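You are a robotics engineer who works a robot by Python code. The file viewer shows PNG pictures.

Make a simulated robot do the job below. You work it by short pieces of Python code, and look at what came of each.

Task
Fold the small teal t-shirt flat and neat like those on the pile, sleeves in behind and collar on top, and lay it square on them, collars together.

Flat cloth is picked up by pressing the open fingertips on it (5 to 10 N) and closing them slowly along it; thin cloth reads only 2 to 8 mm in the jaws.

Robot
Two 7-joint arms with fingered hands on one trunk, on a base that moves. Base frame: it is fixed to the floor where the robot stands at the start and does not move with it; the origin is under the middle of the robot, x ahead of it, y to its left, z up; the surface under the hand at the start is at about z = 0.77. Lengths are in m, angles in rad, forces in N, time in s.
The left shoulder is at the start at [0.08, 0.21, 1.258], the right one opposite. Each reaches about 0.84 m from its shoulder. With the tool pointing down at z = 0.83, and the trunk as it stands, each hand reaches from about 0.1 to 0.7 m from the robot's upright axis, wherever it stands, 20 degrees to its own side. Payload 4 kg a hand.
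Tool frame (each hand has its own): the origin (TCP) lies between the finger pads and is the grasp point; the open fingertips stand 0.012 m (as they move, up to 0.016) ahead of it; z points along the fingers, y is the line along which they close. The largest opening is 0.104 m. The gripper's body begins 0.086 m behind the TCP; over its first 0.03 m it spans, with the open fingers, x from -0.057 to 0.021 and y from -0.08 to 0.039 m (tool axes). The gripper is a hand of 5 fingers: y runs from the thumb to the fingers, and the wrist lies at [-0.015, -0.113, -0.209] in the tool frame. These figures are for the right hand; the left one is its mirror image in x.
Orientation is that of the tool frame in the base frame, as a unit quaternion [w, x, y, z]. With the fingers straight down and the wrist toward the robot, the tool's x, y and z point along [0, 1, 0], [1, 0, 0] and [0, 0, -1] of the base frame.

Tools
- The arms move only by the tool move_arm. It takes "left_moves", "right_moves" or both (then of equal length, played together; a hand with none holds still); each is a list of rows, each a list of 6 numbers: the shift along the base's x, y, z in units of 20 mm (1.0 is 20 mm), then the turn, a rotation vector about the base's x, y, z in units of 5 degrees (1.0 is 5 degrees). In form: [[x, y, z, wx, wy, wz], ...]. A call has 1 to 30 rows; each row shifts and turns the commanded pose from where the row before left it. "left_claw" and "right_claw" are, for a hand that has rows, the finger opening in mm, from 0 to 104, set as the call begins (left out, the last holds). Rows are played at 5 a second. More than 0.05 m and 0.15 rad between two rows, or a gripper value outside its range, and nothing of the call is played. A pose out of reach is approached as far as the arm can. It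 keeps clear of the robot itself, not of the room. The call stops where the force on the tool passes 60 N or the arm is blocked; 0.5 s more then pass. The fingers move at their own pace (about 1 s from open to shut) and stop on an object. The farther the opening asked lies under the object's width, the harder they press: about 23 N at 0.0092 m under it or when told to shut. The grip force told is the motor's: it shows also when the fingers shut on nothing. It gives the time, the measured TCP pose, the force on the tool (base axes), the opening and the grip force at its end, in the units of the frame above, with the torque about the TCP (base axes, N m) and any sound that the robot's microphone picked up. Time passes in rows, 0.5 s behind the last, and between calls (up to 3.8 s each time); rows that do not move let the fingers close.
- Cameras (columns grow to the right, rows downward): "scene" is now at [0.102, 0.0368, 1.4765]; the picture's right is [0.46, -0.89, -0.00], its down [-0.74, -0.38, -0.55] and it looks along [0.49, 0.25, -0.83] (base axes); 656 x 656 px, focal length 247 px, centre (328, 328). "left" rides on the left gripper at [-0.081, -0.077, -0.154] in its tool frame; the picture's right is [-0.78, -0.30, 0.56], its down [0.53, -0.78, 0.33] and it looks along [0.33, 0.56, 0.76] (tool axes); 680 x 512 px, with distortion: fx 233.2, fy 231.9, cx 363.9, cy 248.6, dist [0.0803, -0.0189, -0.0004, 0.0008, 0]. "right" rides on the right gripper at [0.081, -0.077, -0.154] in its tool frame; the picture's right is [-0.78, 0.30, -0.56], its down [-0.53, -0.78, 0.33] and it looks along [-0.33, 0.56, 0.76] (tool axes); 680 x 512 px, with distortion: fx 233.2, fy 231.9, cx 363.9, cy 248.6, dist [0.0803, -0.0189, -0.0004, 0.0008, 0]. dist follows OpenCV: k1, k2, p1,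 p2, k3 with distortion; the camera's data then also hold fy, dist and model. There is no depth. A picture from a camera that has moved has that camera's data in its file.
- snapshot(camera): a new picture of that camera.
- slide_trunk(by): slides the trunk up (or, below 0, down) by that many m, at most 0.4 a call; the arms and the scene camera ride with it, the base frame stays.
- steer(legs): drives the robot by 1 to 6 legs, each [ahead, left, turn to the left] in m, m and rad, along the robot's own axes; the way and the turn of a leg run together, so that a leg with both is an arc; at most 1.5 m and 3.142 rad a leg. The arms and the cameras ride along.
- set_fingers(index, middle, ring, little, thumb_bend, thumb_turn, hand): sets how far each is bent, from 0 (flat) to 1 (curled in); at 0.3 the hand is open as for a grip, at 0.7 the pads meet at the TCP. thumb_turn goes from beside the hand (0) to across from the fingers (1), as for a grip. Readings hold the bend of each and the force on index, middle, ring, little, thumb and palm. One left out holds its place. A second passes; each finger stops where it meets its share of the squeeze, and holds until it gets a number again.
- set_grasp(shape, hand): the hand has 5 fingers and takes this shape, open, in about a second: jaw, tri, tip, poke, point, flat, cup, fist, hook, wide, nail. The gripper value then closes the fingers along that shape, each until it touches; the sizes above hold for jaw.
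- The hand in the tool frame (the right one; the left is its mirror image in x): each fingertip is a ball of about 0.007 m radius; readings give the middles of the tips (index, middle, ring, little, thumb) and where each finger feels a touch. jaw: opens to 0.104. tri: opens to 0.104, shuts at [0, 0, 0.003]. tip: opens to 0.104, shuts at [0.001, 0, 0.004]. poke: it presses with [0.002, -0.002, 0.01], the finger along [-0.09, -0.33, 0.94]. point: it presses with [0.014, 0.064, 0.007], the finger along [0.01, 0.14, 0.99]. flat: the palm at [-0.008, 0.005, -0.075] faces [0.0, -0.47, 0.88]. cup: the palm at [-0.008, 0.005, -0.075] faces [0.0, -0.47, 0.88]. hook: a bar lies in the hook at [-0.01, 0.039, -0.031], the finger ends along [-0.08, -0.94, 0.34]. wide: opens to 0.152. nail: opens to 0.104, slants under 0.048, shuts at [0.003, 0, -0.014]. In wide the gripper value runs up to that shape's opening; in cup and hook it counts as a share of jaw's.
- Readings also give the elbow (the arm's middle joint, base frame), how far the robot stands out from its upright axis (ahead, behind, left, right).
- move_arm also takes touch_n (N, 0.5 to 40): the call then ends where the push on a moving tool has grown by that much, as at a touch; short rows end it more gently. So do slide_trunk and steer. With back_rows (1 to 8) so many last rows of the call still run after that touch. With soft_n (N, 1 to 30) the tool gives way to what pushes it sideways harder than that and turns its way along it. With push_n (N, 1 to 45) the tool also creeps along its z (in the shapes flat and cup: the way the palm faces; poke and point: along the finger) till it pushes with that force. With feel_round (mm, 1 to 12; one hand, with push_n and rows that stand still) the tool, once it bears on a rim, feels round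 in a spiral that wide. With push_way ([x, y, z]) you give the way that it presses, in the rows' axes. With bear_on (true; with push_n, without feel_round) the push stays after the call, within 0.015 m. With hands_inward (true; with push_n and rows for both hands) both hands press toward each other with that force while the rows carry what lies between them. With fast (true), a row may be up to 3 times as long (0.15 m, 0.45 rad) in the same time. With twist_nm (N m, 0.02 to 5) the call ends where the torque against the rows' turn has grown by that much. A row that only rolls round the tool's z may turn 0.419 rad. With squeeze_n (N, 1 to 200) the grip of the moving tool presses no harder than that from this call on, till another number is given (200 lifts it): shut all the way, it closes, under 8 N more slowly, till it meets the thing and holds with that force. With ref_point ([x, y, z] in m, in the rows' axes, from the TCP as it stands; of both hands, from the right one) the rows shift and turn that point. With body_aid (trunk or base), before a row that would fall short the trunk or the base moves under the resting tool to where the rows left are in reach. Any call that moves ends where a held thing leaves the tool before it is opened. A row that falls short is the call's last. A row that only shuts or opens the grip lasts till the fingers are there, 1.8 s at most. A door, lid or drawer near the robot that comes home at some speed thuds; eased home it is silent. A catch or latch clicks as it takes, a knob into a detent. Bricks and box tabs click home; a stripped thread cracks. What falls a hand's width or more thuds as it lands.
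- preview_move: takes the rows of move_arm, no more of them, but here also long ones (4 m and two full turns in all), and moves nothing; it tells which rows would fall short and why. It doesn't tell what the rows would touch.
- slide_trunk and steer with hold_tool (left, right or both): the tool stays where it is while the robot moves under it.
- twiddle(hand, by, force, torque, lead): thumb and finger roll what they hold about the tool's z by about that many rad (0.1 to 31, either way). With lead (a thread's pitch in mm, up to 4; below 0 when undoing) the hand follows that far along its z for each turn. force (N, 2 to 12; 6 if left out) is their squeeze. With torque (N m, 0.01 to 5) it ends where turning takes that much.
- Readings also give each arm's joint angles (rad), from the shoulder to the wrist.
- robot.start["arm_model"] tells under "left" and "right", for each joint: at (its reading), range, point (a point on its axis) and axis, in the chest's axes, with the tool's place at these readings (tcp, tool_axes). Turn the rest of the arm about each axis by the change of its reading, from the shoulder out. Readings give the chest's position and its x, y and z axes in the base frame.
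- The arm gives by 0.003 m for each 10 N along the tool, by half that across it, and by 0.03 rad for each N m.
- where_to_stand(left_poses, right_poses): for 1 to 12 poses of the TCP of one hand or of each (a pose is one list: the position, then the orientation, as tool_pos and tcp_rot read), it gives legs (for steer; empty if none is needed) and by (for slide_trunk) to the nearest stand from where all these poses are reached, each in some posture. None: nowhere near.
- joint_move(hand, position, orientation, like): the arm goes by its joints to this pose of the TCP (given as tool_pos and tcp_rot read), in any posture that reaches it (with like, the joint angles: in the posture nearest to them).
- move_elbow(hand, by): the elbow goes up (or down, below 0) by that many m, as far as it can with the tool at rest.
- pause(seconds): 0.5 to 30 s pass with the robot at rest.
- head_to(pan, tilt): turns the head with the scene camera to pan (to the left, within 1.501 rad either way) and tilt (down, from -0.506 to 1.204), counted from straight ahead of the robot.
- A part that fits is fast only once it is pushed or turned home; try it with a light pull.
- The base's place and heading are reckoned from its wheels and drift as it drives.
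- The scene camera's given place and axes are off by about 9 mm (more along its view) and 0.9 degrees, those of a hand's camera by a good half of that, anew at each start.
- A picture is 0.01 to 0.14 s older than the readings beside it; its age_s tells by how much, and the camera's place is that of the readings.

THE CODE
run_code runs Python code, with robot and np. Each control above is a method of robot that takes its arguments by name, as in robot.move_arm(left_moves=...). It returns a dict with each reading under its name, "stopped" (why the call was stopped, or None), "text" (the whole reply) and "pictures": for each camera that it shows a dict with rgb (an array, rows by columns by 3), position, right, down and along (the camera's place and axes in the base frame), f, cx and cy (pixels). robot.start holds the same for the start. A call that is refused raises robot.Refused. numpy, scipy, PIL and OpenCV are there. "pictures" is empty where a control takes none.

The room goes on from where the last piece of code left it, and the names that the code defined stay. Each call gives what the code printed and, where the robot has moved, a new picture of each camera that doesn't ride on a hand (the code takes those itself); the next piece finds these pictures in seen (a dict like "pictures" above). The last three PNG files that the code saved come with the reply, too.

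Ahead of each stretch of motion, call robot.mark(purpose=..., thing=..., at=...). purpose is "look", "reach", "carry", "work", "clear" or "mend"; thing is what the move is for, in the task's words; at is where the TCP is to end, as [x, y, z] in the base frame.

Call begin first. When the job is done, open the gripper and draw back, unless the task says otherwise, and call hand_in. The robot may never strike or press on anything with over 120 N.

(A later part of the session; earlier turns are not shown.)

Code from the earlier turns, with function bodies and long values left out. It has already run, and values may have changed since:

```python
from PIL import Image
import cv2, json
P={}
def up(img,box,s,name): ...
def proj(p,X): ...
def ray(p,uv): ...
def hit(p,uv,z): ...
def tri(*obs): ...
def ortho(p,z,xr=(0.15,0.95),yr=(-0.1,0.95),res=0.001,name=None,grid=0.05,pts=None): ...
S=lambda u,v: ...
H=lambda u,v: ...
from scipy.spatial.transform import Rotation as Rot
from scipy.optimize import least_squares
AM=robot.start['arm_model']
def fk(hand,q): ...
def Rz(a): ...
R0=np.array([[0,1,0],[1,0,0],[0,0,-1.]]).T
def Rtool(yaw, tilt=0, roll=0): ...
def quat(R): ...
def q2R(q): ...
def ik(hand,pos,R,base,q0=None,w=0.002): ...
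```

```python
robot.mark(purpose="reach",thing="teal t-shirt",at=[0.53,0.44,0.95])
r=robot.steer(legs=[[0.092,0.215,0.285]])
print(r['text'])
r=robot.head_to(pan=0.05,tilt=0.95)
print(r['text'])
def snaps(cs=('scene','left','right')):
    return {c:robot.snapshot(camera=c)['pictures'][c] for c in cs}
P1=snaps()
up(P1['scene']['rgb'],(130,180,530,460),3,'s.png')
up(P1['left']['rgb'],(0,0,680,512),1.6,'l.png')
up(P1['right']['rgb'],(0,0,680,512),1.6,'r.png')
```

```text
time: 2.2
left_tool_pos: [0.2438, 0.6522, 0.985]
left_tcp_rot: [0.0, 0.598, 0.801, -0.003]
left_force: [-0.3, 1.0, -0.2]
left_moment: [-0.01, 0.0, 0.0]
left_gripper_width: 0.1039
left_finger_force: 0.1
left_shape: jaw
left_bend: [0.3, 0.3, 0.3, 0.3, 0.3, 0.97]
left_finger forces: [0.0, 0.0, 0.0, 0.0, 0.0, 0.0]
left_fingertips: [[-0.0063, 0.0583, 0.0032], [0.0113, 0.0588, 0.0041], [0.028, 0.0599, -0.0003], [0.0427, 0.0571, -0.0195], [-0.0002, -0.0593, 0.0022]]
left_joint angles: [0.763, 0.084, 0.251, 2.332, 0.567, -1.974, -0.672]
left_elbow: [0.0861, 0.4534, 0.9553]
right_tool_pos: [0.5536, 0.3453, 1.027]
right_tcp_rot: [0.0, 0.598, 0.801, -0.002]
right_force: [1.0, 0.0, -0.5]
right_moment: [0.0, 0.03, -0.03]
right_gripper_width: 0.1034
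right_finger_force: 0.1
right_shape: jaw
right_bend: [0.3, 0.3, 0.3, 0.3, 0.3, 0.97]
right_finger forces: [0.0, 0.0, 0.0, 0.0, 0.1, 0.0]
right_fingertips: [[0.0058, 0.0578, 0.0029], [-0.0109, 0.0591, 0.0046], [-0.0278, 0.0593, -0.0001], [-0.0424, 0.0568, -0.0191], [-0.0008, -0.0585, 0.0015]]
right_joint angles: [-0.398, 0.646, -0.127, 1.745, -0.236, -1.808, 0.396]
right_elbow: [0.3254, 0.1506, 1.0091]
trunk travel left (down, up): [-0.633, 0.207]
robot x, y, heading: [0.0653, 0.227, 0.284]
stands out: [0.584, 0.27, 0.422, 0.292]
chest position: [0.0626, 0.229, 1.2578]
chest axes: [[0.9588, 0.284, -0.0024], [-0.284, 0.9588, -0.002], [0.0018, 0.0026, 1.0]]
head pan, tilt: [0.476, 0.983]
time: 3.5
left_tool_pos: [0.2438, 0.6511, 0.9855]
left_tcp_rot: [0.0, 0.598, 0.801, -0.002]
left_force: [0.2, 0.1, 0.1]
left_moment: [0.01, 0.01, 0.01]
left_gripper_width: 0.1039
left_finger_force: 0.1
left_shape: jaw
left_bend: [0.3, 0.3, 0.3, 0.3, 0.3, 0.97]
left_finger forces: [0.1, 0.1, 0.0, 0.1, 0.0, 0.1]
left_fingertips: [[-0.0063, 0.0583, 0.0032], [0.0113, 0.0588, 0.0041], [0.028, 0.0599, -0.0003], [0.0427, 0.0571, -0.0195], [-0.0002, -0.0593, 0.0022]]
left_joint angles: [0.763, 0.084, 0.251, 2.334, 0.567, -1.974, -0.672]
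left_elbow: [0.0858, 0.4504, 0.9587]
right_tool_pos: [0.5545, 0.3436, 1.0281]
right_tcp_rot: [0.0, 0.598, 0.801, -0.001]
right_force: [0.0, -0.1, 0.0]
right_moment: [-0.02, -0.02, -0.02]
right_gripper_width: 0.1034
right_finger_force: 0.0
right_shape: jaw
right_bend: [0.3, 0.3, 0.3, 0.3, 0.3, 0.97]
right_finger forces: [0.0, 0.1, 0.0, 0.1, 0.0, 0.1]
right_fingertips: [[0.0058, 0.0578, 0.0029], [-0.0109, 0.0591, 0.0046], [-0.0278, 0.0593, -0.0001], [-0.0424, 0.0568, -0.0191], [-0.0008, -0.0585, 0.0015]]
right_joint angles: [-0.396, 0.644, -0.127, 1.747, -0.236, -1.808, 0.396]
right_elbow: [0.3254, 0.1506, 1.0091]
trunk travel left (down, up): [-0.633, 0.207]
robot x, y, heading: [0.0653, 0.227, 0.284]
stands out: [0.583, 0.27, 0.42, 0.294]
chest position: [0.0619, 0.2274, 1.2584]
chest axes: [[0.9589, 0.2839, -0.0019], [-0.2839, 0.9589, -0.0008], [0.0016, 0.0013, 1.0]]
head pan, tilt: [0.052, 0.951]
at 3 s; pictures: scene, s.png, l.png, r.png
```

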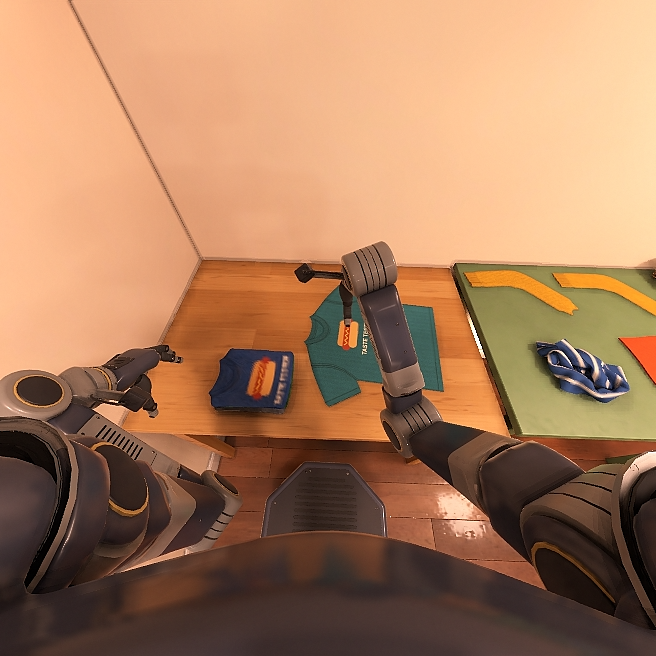

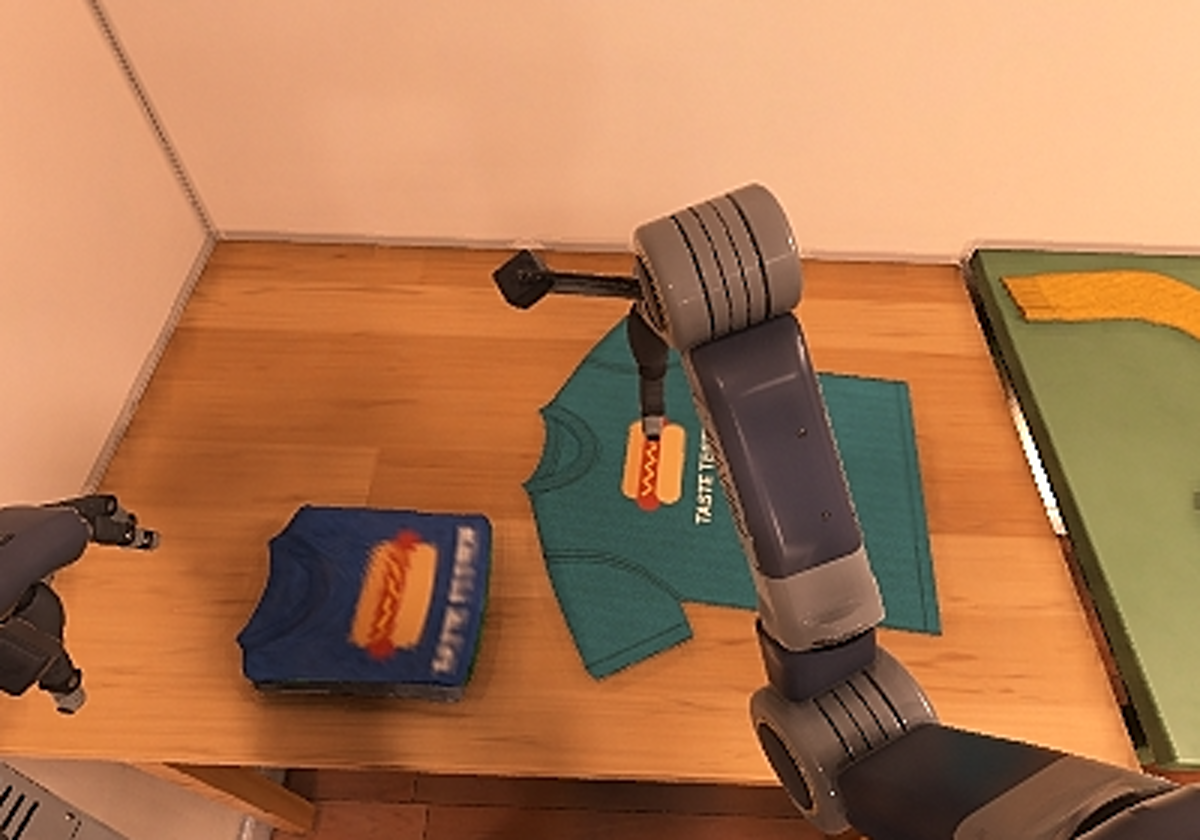

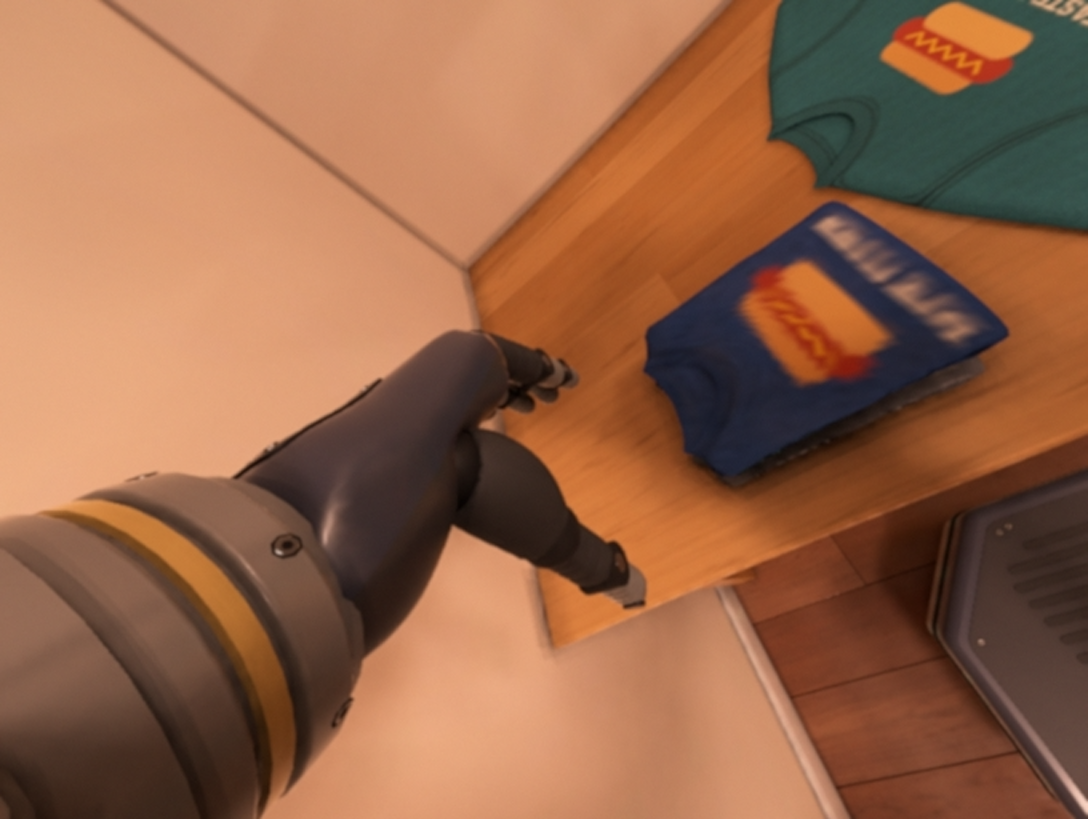

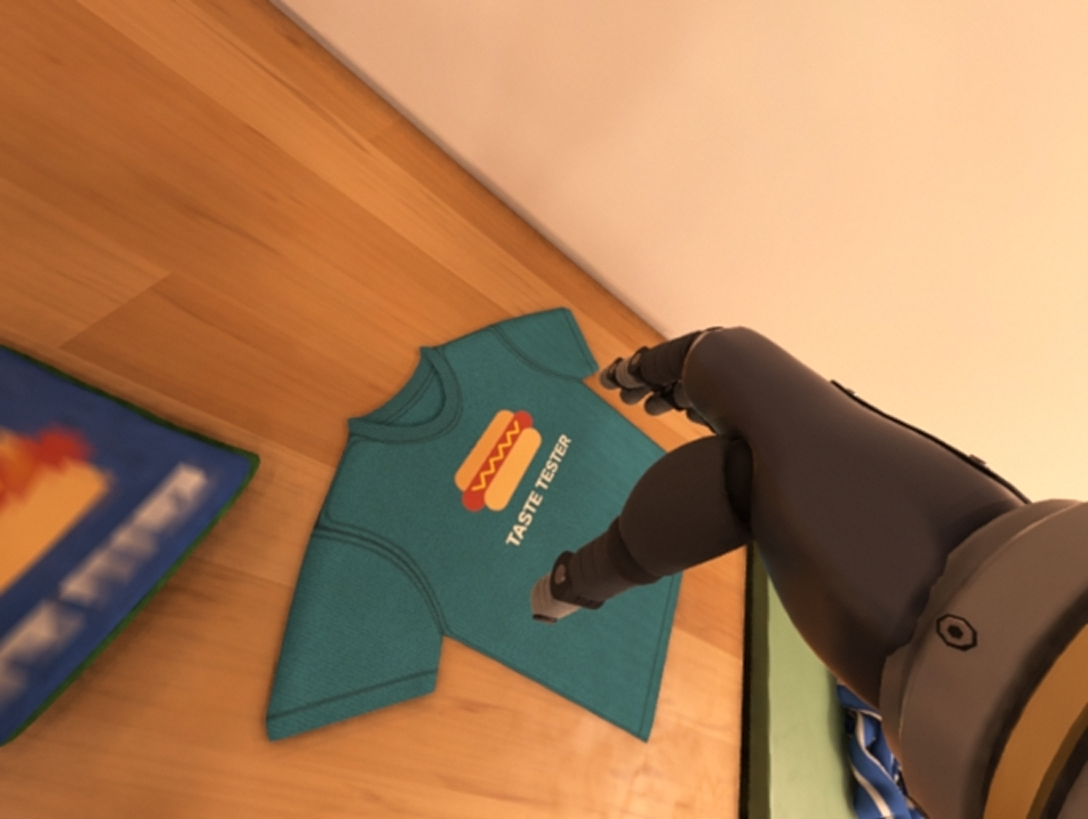

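```python
TH=0.284; RW=Rz(TH)
def toW(v): return RW.T@np.asarray(v,float)
def toB(v): return RW@np.asarray(v,float)
CAL={c:np.zeros(6) for c in ('scene','left','right')}
def fix(p,c,cal=None,drift=None):
    k=(CAL if cal is None else cal)[c]
    A=np.stack([p['right'],p['down'],p['along']],1)
    pos=p['position']+A@k[:3]; A=A@Rot.from_rotvec(k[3:]).as_matrix()
    pos=RW.T@pos; A=RW.T@A
    if drift is not None:
        Rd=Rz(drift[2]); pos=Rd@pos+np.r_[drift[:2],0]; A=Rd@A
    q=dict(p); q.update(position=pos,right=A[:,0],down=A[:,1],along=A[:,2]); return q
S1=lambda u,v:(130+(u+.5)/3-.5,180+(v+.5)/3-.5)
OB={
'hemN':[(0,'scene',S(975,605)),(0,'left',H(923,121)),(0,'right',H(429,476)),(1,'scene',S1(941,634)),(1,'right',H(647,742))],
'hemF':[(0,'left',H(704,72)),(0,'right',H(508,256)),(1,'scene',S1(908,381))],
'slFlo':[(0,'scene',S(786,243)),(0,'left',H(573,201)),(0,'right',H(321,111))],
'slNlo':[(0,'scene',S(669,571)),(0,'left',H(731,333)),(0,'right',H(22,425)),(1,'scene',S1(692,637)),(1,'right',H(435,692))],
'slNup':[(0,'scene',S(545,601)),(0,'left',H(696,425)),(1,'scene',S1(597,680)),(1,'right',H(270,741))],
'slFup':[(0,'scene',S(718,193)),(0,'left',H(526,229)),(0,'right',H(252,22)),(1,'right',H(568,307))],
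'neckN':[(0,'scene',S(514,385)),(1,'scene',S1(524,486)),(1,'left',H(816,189)),(1,'right',H(348,419))],
'neckF':[(0,'scene',S(556,304)),(0,'left',H(527,331)),(1,'scene',S1(540,410)),(1,'left',H(767,140)),(1,'right',H(420,347))],
'pitN':[(0,'scene',S(668,531)),(0,'left',H(702,324)),(0,'right',H(32,372)),(1,'scene',S1(682,601)),(1,'right',H(443,634))],
'pitF':[(0,'scene',S(768,265)),(0,'right',H(292,118))],
'grain':[(0,'scene',S(354,325)),(1,'scene',S1(378,451)),(1,'left',H(662,275)),(1,'right',H(173,272))],
'tabFR':[(0,'scene',S(1181,811)),(0,'right',H(547,638))],
'p_FR':[(1,'scene',S1(488,515)),(1,'left',H(836,201)),(1,'right',H(254,457))],
'p_NR':[(1,'scene',S1(466,687)),(1,'left',H(1009,333))],
'p_NL':[(1,'scene',S1(248,682)),(1,'left',H(727,479)),(0,'left',H(482,647))],
'p_FL':[(1,'scene',S1(303,506)),(1,'left',H(647,330))],
'p_nN':[(1,'scene',S1(236,638)),(1,'left',H(686,449))],
'p_nF':[(1,'scene',S1(268,542)),(1,'left',H(644,370))],
}
PS=[P,P1]; names=list(OB); cams=['scene','left','right']
X0=np.array([tri(*[(fix(PS[i][c],c),uv) for i,c,uv in OB[n]])[0] for n in names])
def unpack(x):
    return {c:x[6*i:6*i+6] for i,c in enumerate(cams)},x[18:21],x[21],x[22:].reshape(-1,3)
def res(x):
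    cal,dr,z0,X=unpack(x); out=[]
    F={(i,c):fix(PS[i][c],c,cal,dr if i==0 else None) for i in (0,1) for c in cams}
    for n,Xn in zip(names,X):
        for i,c,uv in OB[n]: out+=list((proj(F[i,c],Xn)-uv)/(1.5 if n.startswith('p_') else 0.7))
        if not n.startswith('p_'): out.append((Xn[2]-z0-(0 if n in('grain','tabFR') else 0.003))/0.001)
    for c in cams:
        s=1 if c=='scene' else 0.55
        out+=list(cal[c][:3]/(0.006*s))+list(cal[c][3:]/(0.010*s))
    out+=list(dr/np.array([.005,.005,.008])); out.append((z0-0.77)/0.01)
    return np.array(out)
sol=least_squares(res,np.r_[np.zeros(21),0.77,X0.ravel()],loss='soft_l1',x_scale=0.01)
cal,dr,z0,X=unpack(sol.x); CAL=cal
print(cal,dr,z0,np.sqrt(np.mean(sol.fun**2)))
PT=dict(zip(names,X))
for n in names: print(n,PT[n])
ortho(fix(P1['scene'],'scene'),z0,xr=(0.3,1.05),yr=(-0.3,0.8),name='o1.png',pts=X)
ortho(fix(P1['left'],'left'),PT['p_NR'][2],xr=(0.35,0.75),yr=(0.2,0.7),res=0.0005,name='o2.png',pts=X)
ortho(fix(P1['right'],'right'),z0,xr=(0.3,1.05),yr=(-0.3,0.8),name='o3.png',pts=X)
```

```text
{'scene': array([ 0.   , -0.002, -0.009, -0.011,  0.014,  0.005]), 'left': array([ 0.001, -0.002, -0.007,  0.002, -0.004, -0.002]), 'right': array([-0.007,  0.   ,  0.002,  0.   , -0.   ,  0.   ])} [-0.002 -0.     0.007] 0.7631387335919131 0.6546567223830373
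hemN [ 0.516 -0.139  0.766]
hemF [ 0.848 -0.17   0.766]
slFlo [0.911 0.075 0.766]
slNlo [0.501 0.111 0.766]
slNup [0.453 0.207 0.766]
slFup [0.978 0.161 0.766]
neckN [0.67  0.301 0.766]
neckF [0.779 0.291 0.766]
pitN [0.537 0.123 0.766]
pitF [0.876 0.091 0.766]
grain [0.714 0.474 0.763]
tabFR [ 0.377 -0.298  0.763]
p_FR [0.599 0.325 0.821]
p_NR [0.433 0.325 0.813]
p_NL [0.424 0.521 0.818]
p_FL [0.601 0.516 0.822]
p_nN [0.458 0.536 0.831]
p_nF [0.557 0.538 0.825]
at 3 s; pictures: o1.png, o2.png, o3.png
```

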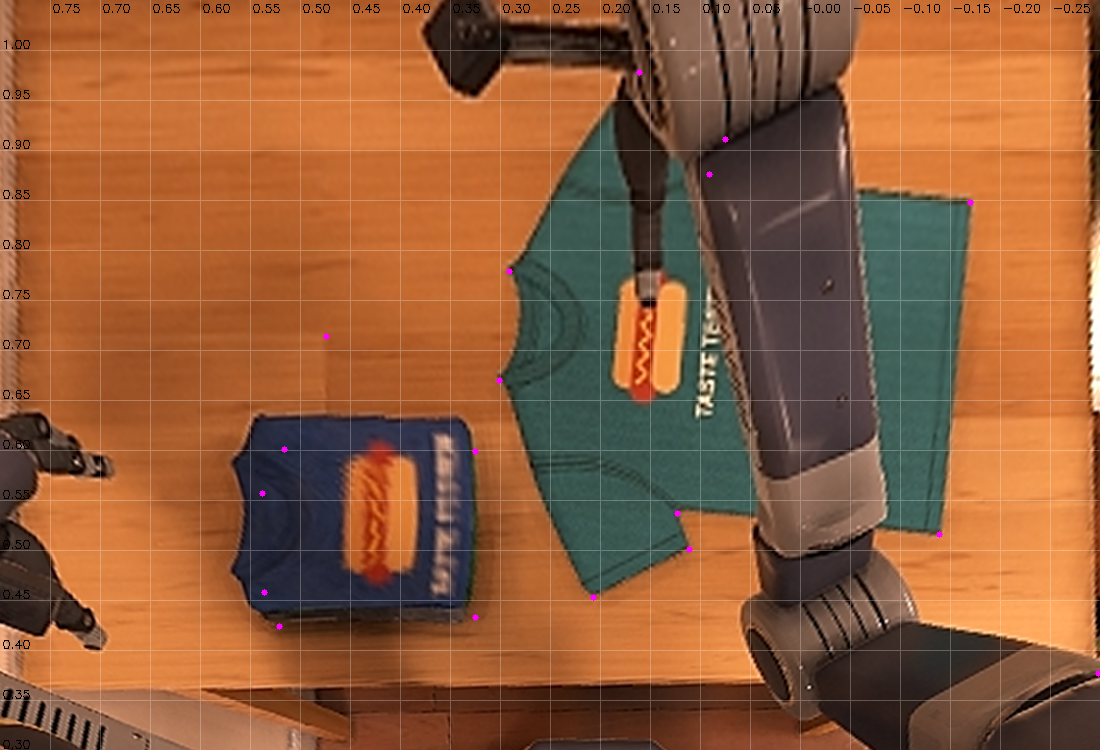

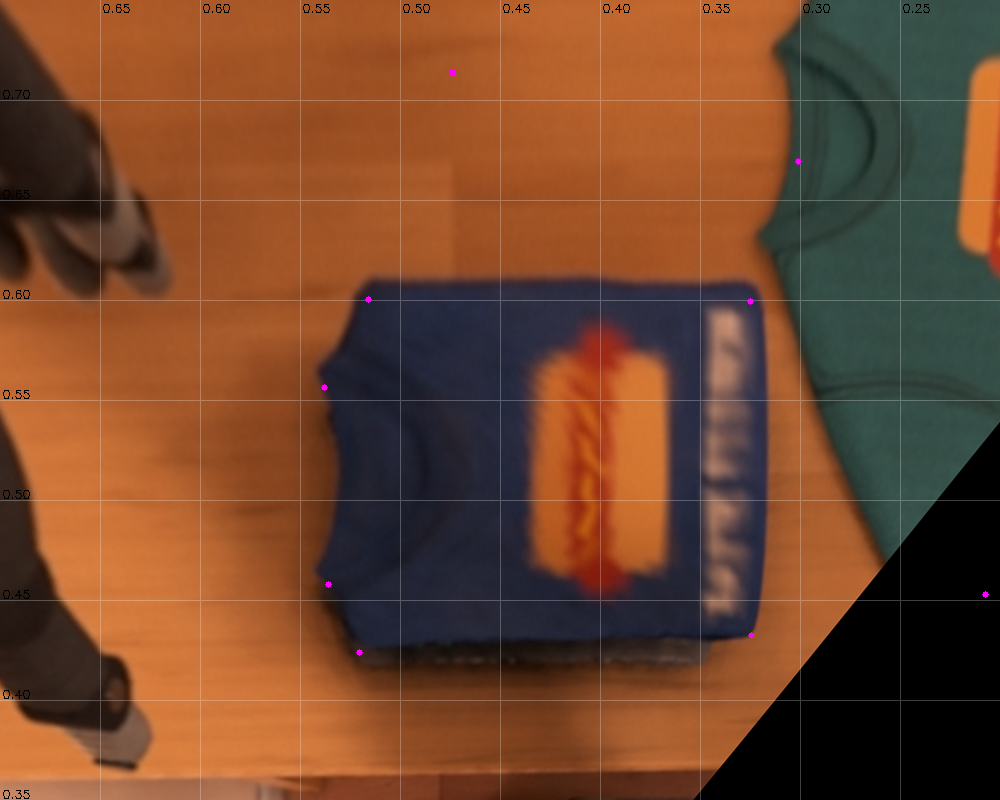

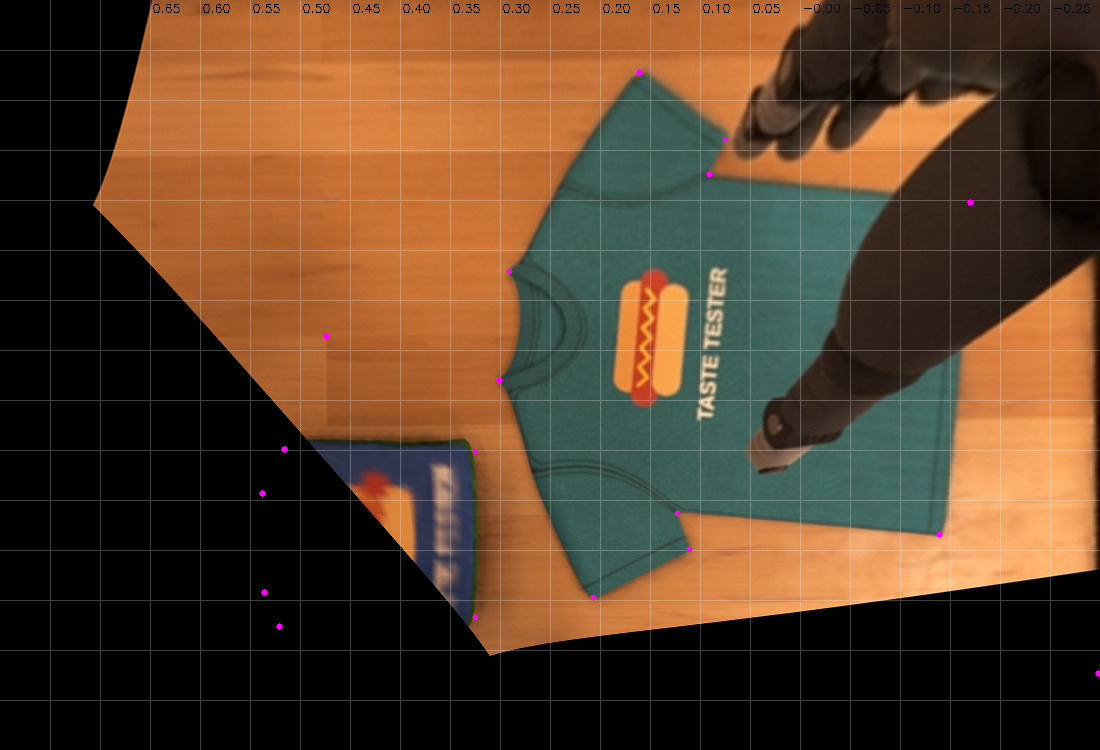

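```python
from scipy.spatial.transform import Slerp
from scipy.interpolate import PchipInterpolator
ST={'r':r}
def pose(h,r=None):
    r=r or ST['r']; return toW(r[h+'_tool_pos']), RW.T@q2R(r[h+'_tcp_rot'])
def ytr(R):
    e=Rot.from_matrix(R@R0.T).as_euler('ZXY',degrees=True); return np.array([e[0],-e[2],e[1]])
def rows_from(poses,start):
    out=[]; p0,Rp=start
    for p,R in poses:
        out.append(list(toB(p-p0)/0.02)+list(np.degrees(toB(Rot.from_matrix(R@Rp.T).as_rotvec()))/5)); p0,Rp=p,R
    return [[float(v) for v in row] for row in out]
def path(h,wps,ns,smooth=True,start=None):
    # wps: [n,t,z,yaw,tilt(,roll)] ; ns: rows for each stretch
    st=start or pose(h)
    K=[np.r_[st[0],ytr(st[1])]]+[np.r_[w,np.zeros(6-len(w))] for w in wps]
    T=np.r_[0,np.cumsum(ns)]; K=np.array(K)
    tt=np.arange(1,T[-1]+1)
    V=PchipInterpolator(T,K)(tt) if smooth and len(K)>2 else np.stack([np.interp(tt,T,K[:,j]) for j in range(6)],1)
    return rows_from([(v[:3],Rtool(*v[3:])) for v in V],st)
def show(r=None,tips=False):
    r=r or ST['r']
    print('t',r['time'],'stopped',r['stopped'])
    for h in ('left','right'):
        p,R=pose(h,r)
        print(h,np.round(p,4).tolist(),ytr(R).round(1),'F',toW(r[h+'_force']).round(1),'w',r[h+'_gripper_width'],'g',r[h+'_finger_force'],r[h+'_finger forces'],'el',toW(r[h+'_elbow']))
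        if tips: print('   ',r[h+'_fingertips'])
def mv(quiet=False,**k):
    r=robot.move_arm(**k); ST['r']=r
    if not quiet: show(r)
    return r
def mark(pur,thing,at): robot.mark(purpose=pur,thing=thing,at=[float(v) for v in toB(at[:3])])
hm=(PT['hemN']+PT['hemF'])[:2]/2; nm=(PT['neckN']+PT['neckF'])[:2]/2
U=(nm-hm)/np.linalg.norm(nm-hm); V=np.array([U[1],-U[0]]); YAW=np.degrees(np.arctan2(V[1],V[0]))
GL=hm+0.403*U-0.09*V; GR=hm+0.024*U-0.09*V
print(GL,GR,YAW,np.linalg.norm(nm-hm))
L=path('left',[[0.56,0.34,0.93,-3,0],[GL[0]-0.004,GL[1]+0.004,0.85,YAW,0],[*GL,0.805,YAW,0]],[7,4,3])
Rr=path('right',[[0.61,-0.03,0.94,-3,0],[GR[0],GR[1]+0.004,0.85,YAW,0],[*GR,0.805,YAW,0]],[7,4,3])
print(np.abs(np.array(L)).max(0),np.linalg.norm(np.array(L)[:,:3],axis=1).max())
print(robot.preview_move(left_moves=L,right_moves=Rr)['text'])
```

```text
[0.63  0.255] [ 0.595 -0.122] -5.345797935996042 0.452402448988043
[1.605 1.45  1.137 0.008 0.006 0.155] 2.164680010708182
every row is in reach
left fingertips at the last pose, as now bent (base frame): [[0.59, 0.425, 0.802], [0.588, 0.442, 0.801], [0.586, 0.459, 0.805], [0.58, 0.473, 0.824], [0.474, 0.409, 0.803]]
right fingertips at the last pose, as now bent (base frame): [[0.66, 0.066, 0.803], [0.664, 0.05, 0.802], [0.667, 0.033, 0.806], [0.668, 0.018, 0.825], [0.546, 0.038, 0.804]]
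at 3 s; pictures: scene
```

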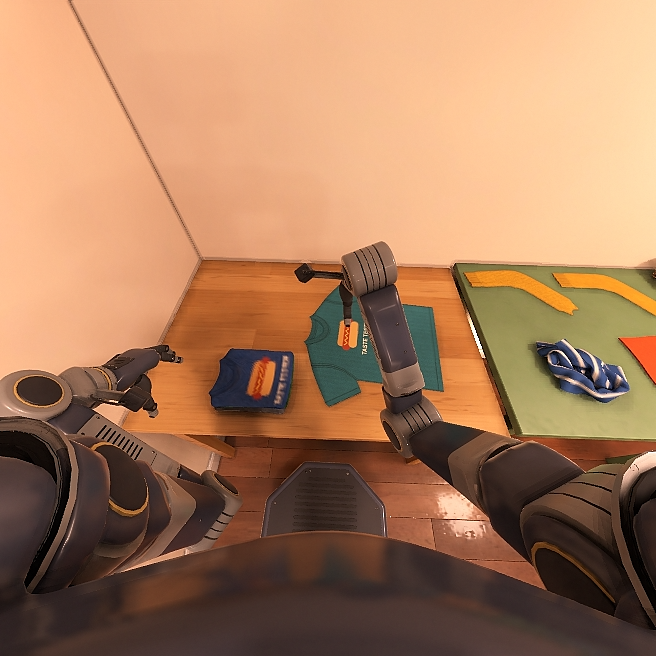

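```python
mark("reach","teal t-shirt, at shoulder and hem on the near fold line",[*GL,0.78])
mv(left_moves=L,right_moves=Rr,left_claw=44,right_claw=44)
show(tips=True)
P2=snaps()
def overlay(p,c,pts,s=1.6,box=None,name=None):
    q=fix(p,c); box=box or (0,0,p['rgb'].shape[1],p['rgb'].shape[0])
    im=cv2.resize(p['rgb'][box[1]:box[3],box[0]:box[2]],None,fx=s,fy=s,interpolation=cv2.INTER_CUBIC)
    for X_ in pts:
        u,v=proj(q,X_); cv2.circle(im,(int((u-box[0]+.5)*s),int((v-box[1]+.5)*s)),3,(255,0,255),-1)
    if name: Image.fromarray(im).save(name)
    return im
def tipsW(h):
    p,R=pose(h); return [p+R@np.array(t) for t in ST['r'][h+'_fingertips']]
tp=tipsW('left')+tipsW('right'); gp=[np.r_[t[:2],0.766] for t in tp]
overlay(P2['left'],'left',tp+gp+list(X),name='l.png'); overlay(P2['right'],'right',tp+gp+list(X),name='r.png')
overlay(P2['scene'],'scene',tp+list(X),s=3,box=(180,220,580,480),name='s.png');
```

```text
t 7.2 stopped None
left [0.6288, 0.2534, 0.8051] [-5.2  0.1  0.1] F [ 0.1 -0.   0.1] w 0.0425 g 0.0 [0.0, 0.0, 0.0, 0.0, 0.1, 0.0] el [0.252 0.418 0.96 ]
right [0.5931, -0.1201, 0.8055] [-5.1 -0.1  0.1] F [0.4 0.1 0.8] w 0.044 g 0.1 [0.0, 0.1, 0.0, 0.1, 0.0, 0.1] el [ 0.206 -0.007  0.957]
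t 7.2 stopped None
left [0.6288, 0.2534, 0.8051] [-5.2  0.1  0.1] F [ 0.1 -0.   0.1] w 0.0425 g 0.0 [0.0, 0.0, 0.0, 0.0, 0.1, 0.0] el [0.252 0.418 0.96 ]
    [[-0.006, 0.0291, 0.004], [0.0111, 0.0291, 0.0038], [0.0274, 0.0305, 0.0002], [0.0439, 0.0321, -0.012], [0.0001, -0.03, 0.0033]]
right [0.5931, -0.1201, 0.8055] [-5.1 -0.1  0.1] F [0.4 0.1 0.8] w 0.044 g 0.1 [0.0, 0.1, 0.0, 0.1, 0.0, 0.1] el [ 0.206 -0.007  0.957]
    [[0.0061, 0.029, 0.0034], [-0.0103, 0.0289, 0.0044], [-0.0272, 0.03, -0.0004], [-0.0432, 0.0324, -0.0125], [0.0004, -0.03, 0.0027]]
at 7 s; pictures: scene, l.png, r.png, s.png
```

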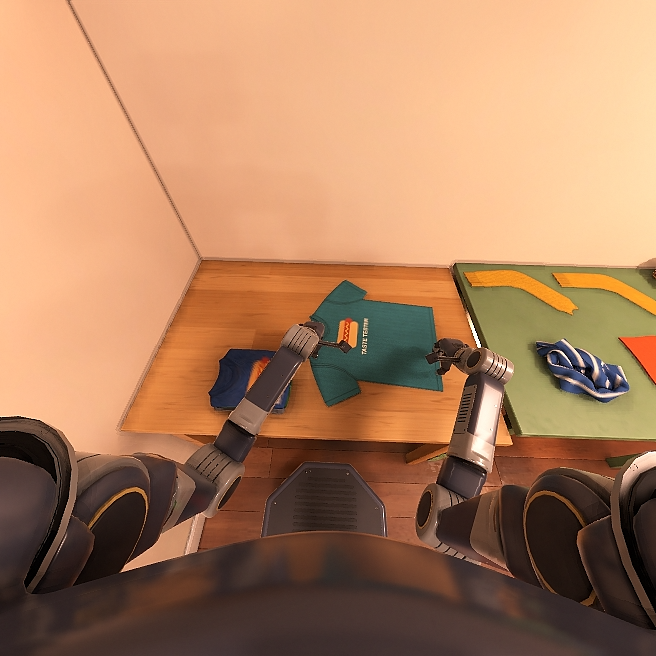

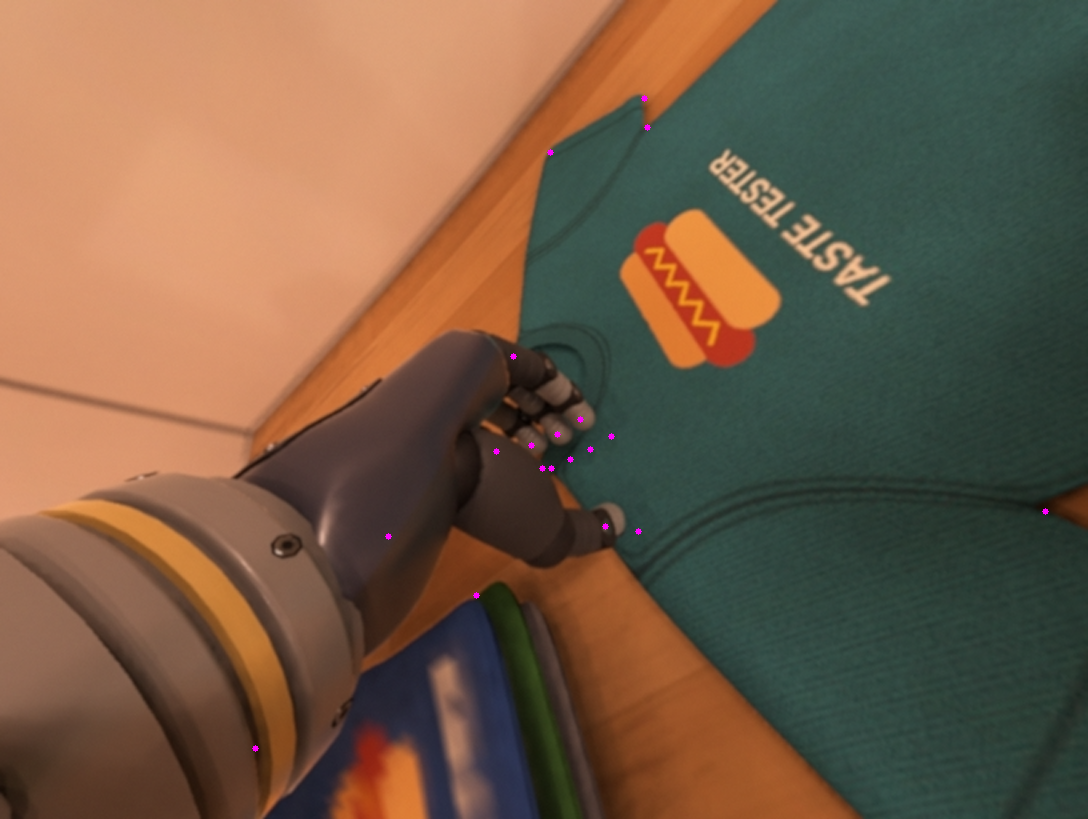

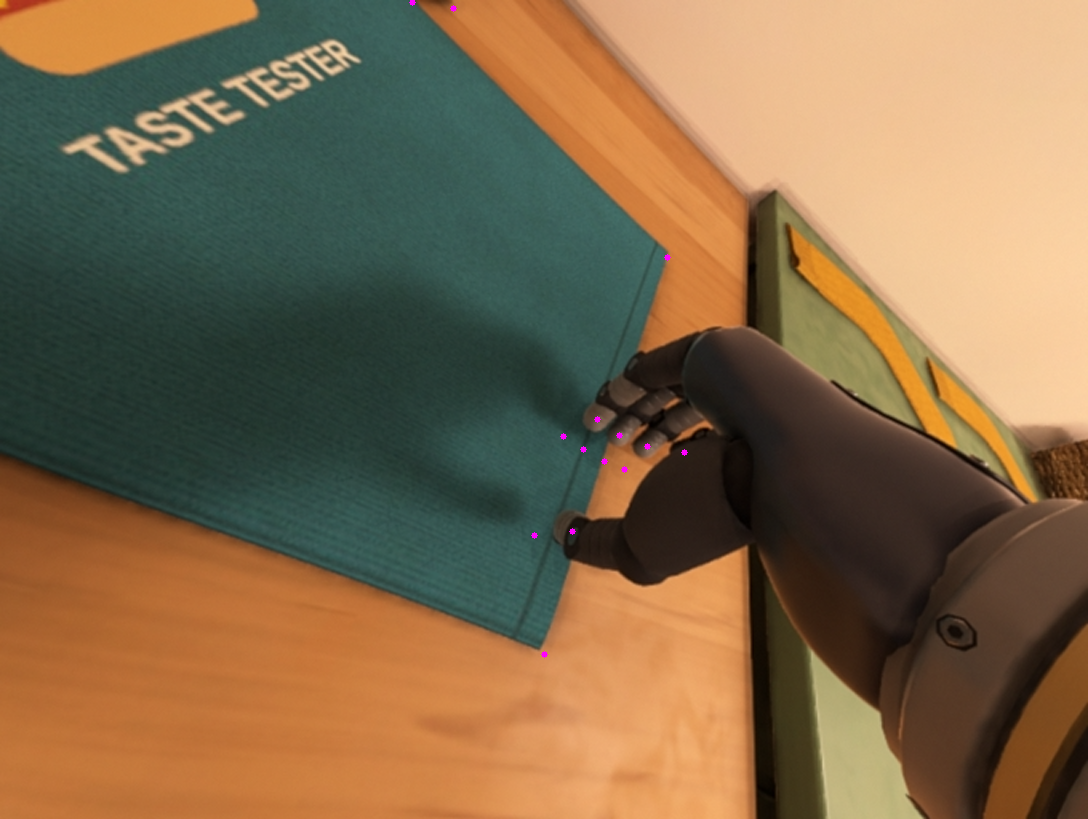

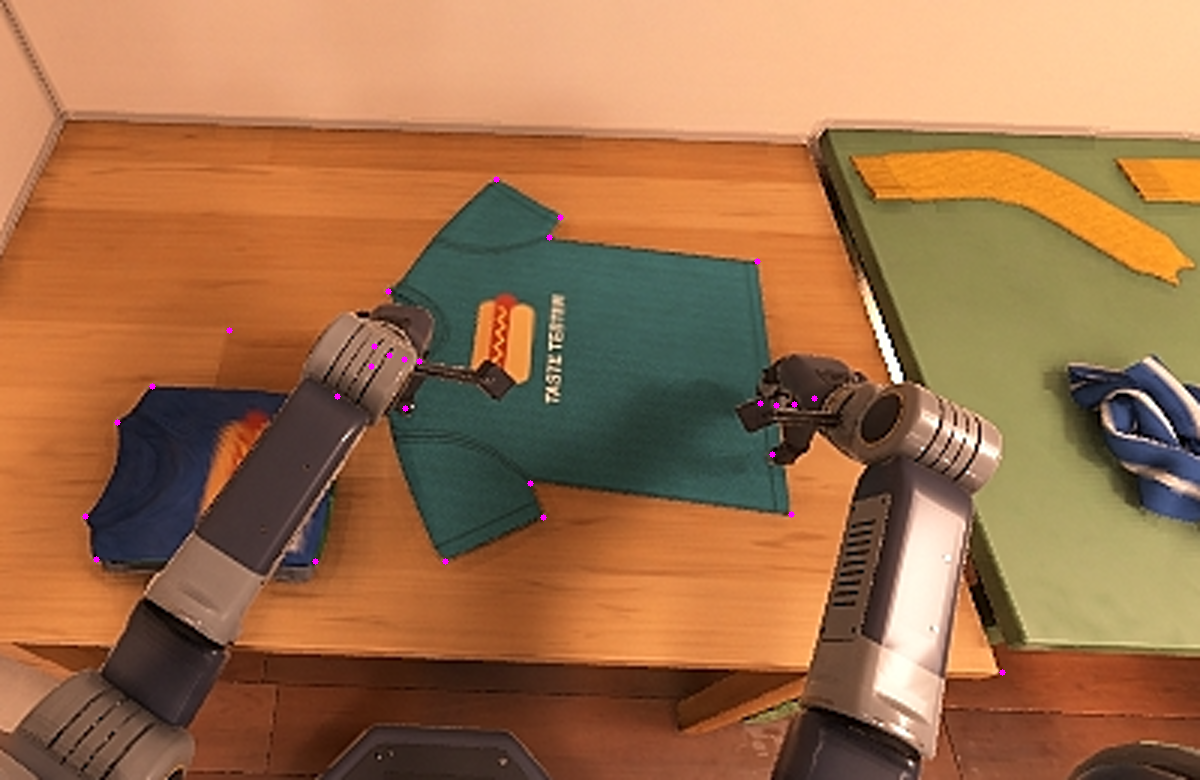

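```python
L=path('left',[[*GL,0.772,YAW,0]],[6]); Rr=path('right',[[*GR,0.772,YAW,0]],[6])
mv(left_moves=L,right_moves=Rr,touch_n=3)
Z=lambda n:[[0]*6]*n
mv(left_moves=Z(4),right_moves=Z(4),push_n=7)
print(ST['r']['text'])
```

```text
t 9.0 stopped stopped in row 6 (left hand): the force on the tool changed by as much as was asked; the commanded pose now lies on the row's line, as far along as the tool got
left [0.63, 0.2548, 0.7833] [-5.2  0.1  0.1] F [-0.1  0.  -0.2] w 0.0426 g 0.1 [0.0, 0.0, 0.1, 0.0, 0.0, 0.0] el [0.249 0.417 0.963]
right [0.594, -0.1227, 0.7846] [-5.6 -0.2  0.1] F [0.2 0.  1.1] w 0.0439 g 0.0 [0.1, 0.1, 0.1, 0.2, 0.0, 0.0] el [ 0.205 -0.005  0.957]
t 10.2 stopped None
left [0.6296, 0.2545, 0.783] [-5.3  0.5 -0. ] F [-2.   0.5  8.1] w 0.0424 g 0.1 [0.0, 0.0, 0.1, 0.0, 0.0, 0.0] el [0.248 0.418 0.962]
right [0.5937, -0.1224, 0.7827] [-5.6  0.2  0.1] F [-0.8 -1.2  7. ] w 0.0439 g 0.1 [0.1, 0.1, 0.0, 0.0, 0.0, 0.0] el [ 0.206 -0.005  0.954]
time: 10.2
left_tool_pos: [0.5331, 0.4207, 0.783]
left_tcp_rot: [0.003, 0.636, 0.771, 0.003]
left_force: [-2.1, -0.1, 8.1]
left_mean force: [-0.69, -0.68, 5.44]
left_moment: [-0.02, 0.04, 0.0]
left_gripper_width: 0.0424
left_finger_force: 0.1
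left_shape: jaw
left_bend: [0.53, 0.53, 0.53, 0.53, 0.54, 1.0]
left_finger forces: [0.0, 0.0, 0.1, 0.0, 0.0, 0.0]
left_fingertips: [[-0.0067, 0.0281, 0.003], [0.0111, 0.0291, 0.0038], [0.0274, 0.0305, 0.0002], [0.0439, 0.0321, -0.012], [0.0001, -0.03, 0.0033]]
left_joint angles: [-0.045, 0.223, -0.428, 1.4, -0.171, -0.998, 0.445]
left_elbow: [0.1206, 0.4706, 0.9625]
right_tool_pos: [0.6042, 0.0489, 0.7827]
right_tcp_rot: [0.001, 0.638, 0.77, 0.002]
right_force: [-0.4, -1.4, 7.0]
right_mean force: [-0.07, -0.26, 5.31]
right_moment: [-0.02, -0.08, -0.01]
right_gripper_width: 0.0439
right_finger_force: 0.1
right_shape: jaw
right_bend: [0.53, 0.53, 0.53, 0.53, 0.53, 1.0]
right_finger forces: [0.1, 0.1, 0.0, 0.0, 0.0, 0.0]
right_fingertips: [[0.0061, 0.029, 0.0034], [-0.0103, 0.0289, 0.0044], [-0.0272, 0.03, -0.0004], [-0.0432, 0.0324, -0.0125], [0.0004, -0.03, 0.0027]]
right_joint angles: [0.187, 0.073, 0.23, 1.546, 0.208, -1.004, -0.377]
right_elbow: [0.1989, 0.0525, 0.9545]
left joints allow a turn about the tool's z of: [2.269, -2.094]
right joints allow a turn about the tool's z of: [3.142, -2.793]
trunk travel left (down, up): [-0.633, 0.207]
robot x, y, heading: [0.0652, 0.227, 0.284]
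stands out: [0.574, 0.27, 0.278, 0.389]
chest position: [0.0608, 0.2253, 1.2586]
chest axes: [[0.9589, 0.2839, -0.0002], [-0.2839, 0.9589, 0.0002], [0.0002, -0.0001, 1.0]]
head pan, tilt: [0.051, 0.951]
at 10 s; pictures: scene
```

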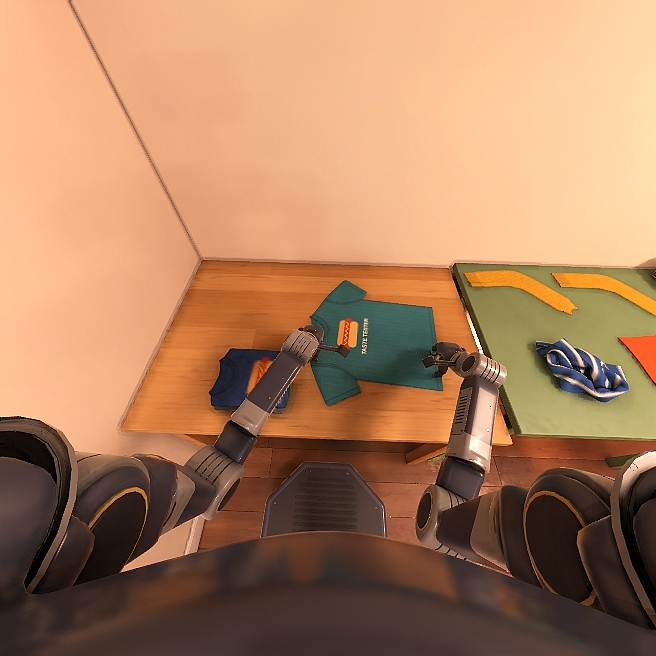

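```python
for w in (32,20,9):
    mv(left_moves=Z(2),right_moves=Z(2),push_n=7,left_claw=w,right_claw=w)
mv(left_moves=Z(3),right_moves=Z(3),push_n=5,left_claw=0,right_claw=0)
show(tips=True)
P3=snaps()
up(P3['left']['rgb'],(200,150,560,420),3,'l.png'); up(P3['right']['rgb'],(200,150,560,420),3,'r.png')
up(P3['scene']['rgb'],(180,220,580,480),3,'s.png')
```

```text
t 11.1 stopped None
left [0.6298, 0.2547, 0.7815] [-5.3  0.4  0. ] F [ 0.1 -0.9  2.9] w 0.0275 g 6.0 [0.1, 0.0, 0.1, 0.1, 0.1, 0.0] el [0.249 0.414 0.959]
right [0.5952, -0.1228, 0.7817] [-5.6 -0.   0. ] F [1.6 0.4 2.6] w 0.0278 g 9.3 [0.1, 0.0, 0.0, 0.0, 0.0, 0.0] el [ 0.206 -0.005  0.954]
t 12.5 stopped None
left [0.6305, 0.255, 0.7824] [-5.2  0.9 -0.2] F [ 1.7 -0.8  7.2] w 0.0142 g 1.2 [0.0, 0.1, 0.1, 0.0, 0.0, 0.1] el [0.247 0.416 0.961]
right [0.5961, -0.1223, 0.7821] [-5.6  0.4  0. ] F [1.2 1.2 8.9] w 0.0149 g 0.8 [0.1, 0.1, 0.0, 0.0, 0.1, 0.1] el [ 0.206 -0.005  0.954]
t 13.7 stopped None
left [0.6314, 0.2542, 0.7835] [-5.2  0.6 -0.1] F [ 0.4 -0.8  7.7] w 0.0104 g 5.4 [0.1, 0.0, 0.0, 0.0, 0.0, 0.0] el [0.249 0.417 0.963]
right [0.5963, -0.1228, 0.7823] [-5.6  0.3 -0. ] F [ 2.  -0.2  5.8] w 0.0099 g 3.4 [0.0, 0.1, 0.0, 0.0, 0.0, 0.1] el [ 0.206 -0.005  0.954]
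t 14.9 stopped None
left [0.6306, 0.2552, 0.782] [-5.2  0.6  0. ] F [0.4 0.4 5.4] w 0.0065 g 23.1 [0.1, 0.0, 0.1, 0.1, 0.0, 0.0] el [0.249 0.417 0.963]
right [0.5957, -0.1222, 0.7823] [-5.6  0.2  0.1] F [0.1 0.6 6. ] w 0.0042 g 22.7 [0.1, 0.0, 0.0, 0.0, 0.0, 0.1] el [ 0.206 -0.005  0.954]
t 14.9 stopped None
left [0.6306, 0.2552, 0.782] [-5.2  0.6  0. ] F [0.4 0.4 5.4] w 0.0065 g 23.1 [0.1, 0.0, 0.1, 0.1, 0.0, 0.0] el [0.249 0.417 0.963]
    [[-0.0069, 0.0084, 0.0033], [0.0116, 0.01, 0.0039], [0.0271, 0.0049, 0.0001], [0.0434, 0.0073, -0.0117], [-0.0008, -0.0049, 0.0007]]
right [0.5957, -0.1222, 0.7823] [-5.6  0.2  0.1] F [0.1 0.6 6. ] w 0.0042 g 22.7 [0.1, 0.0, 0.0, 0.0, 0.0, 0.1] el [ 0.206 -0.005  0.954]
    [[0.0054, 0.0097, 0.0038], [-0.0108, 0.0073, 0.0027], [-0.0277, 0.0032, 0.0008], [-0.0433, 0.0052, -0.0119], [0.0008, -0.0057, 0.0008]]
at 15 s; pictures: scene, l.png, r.png, s.png
```

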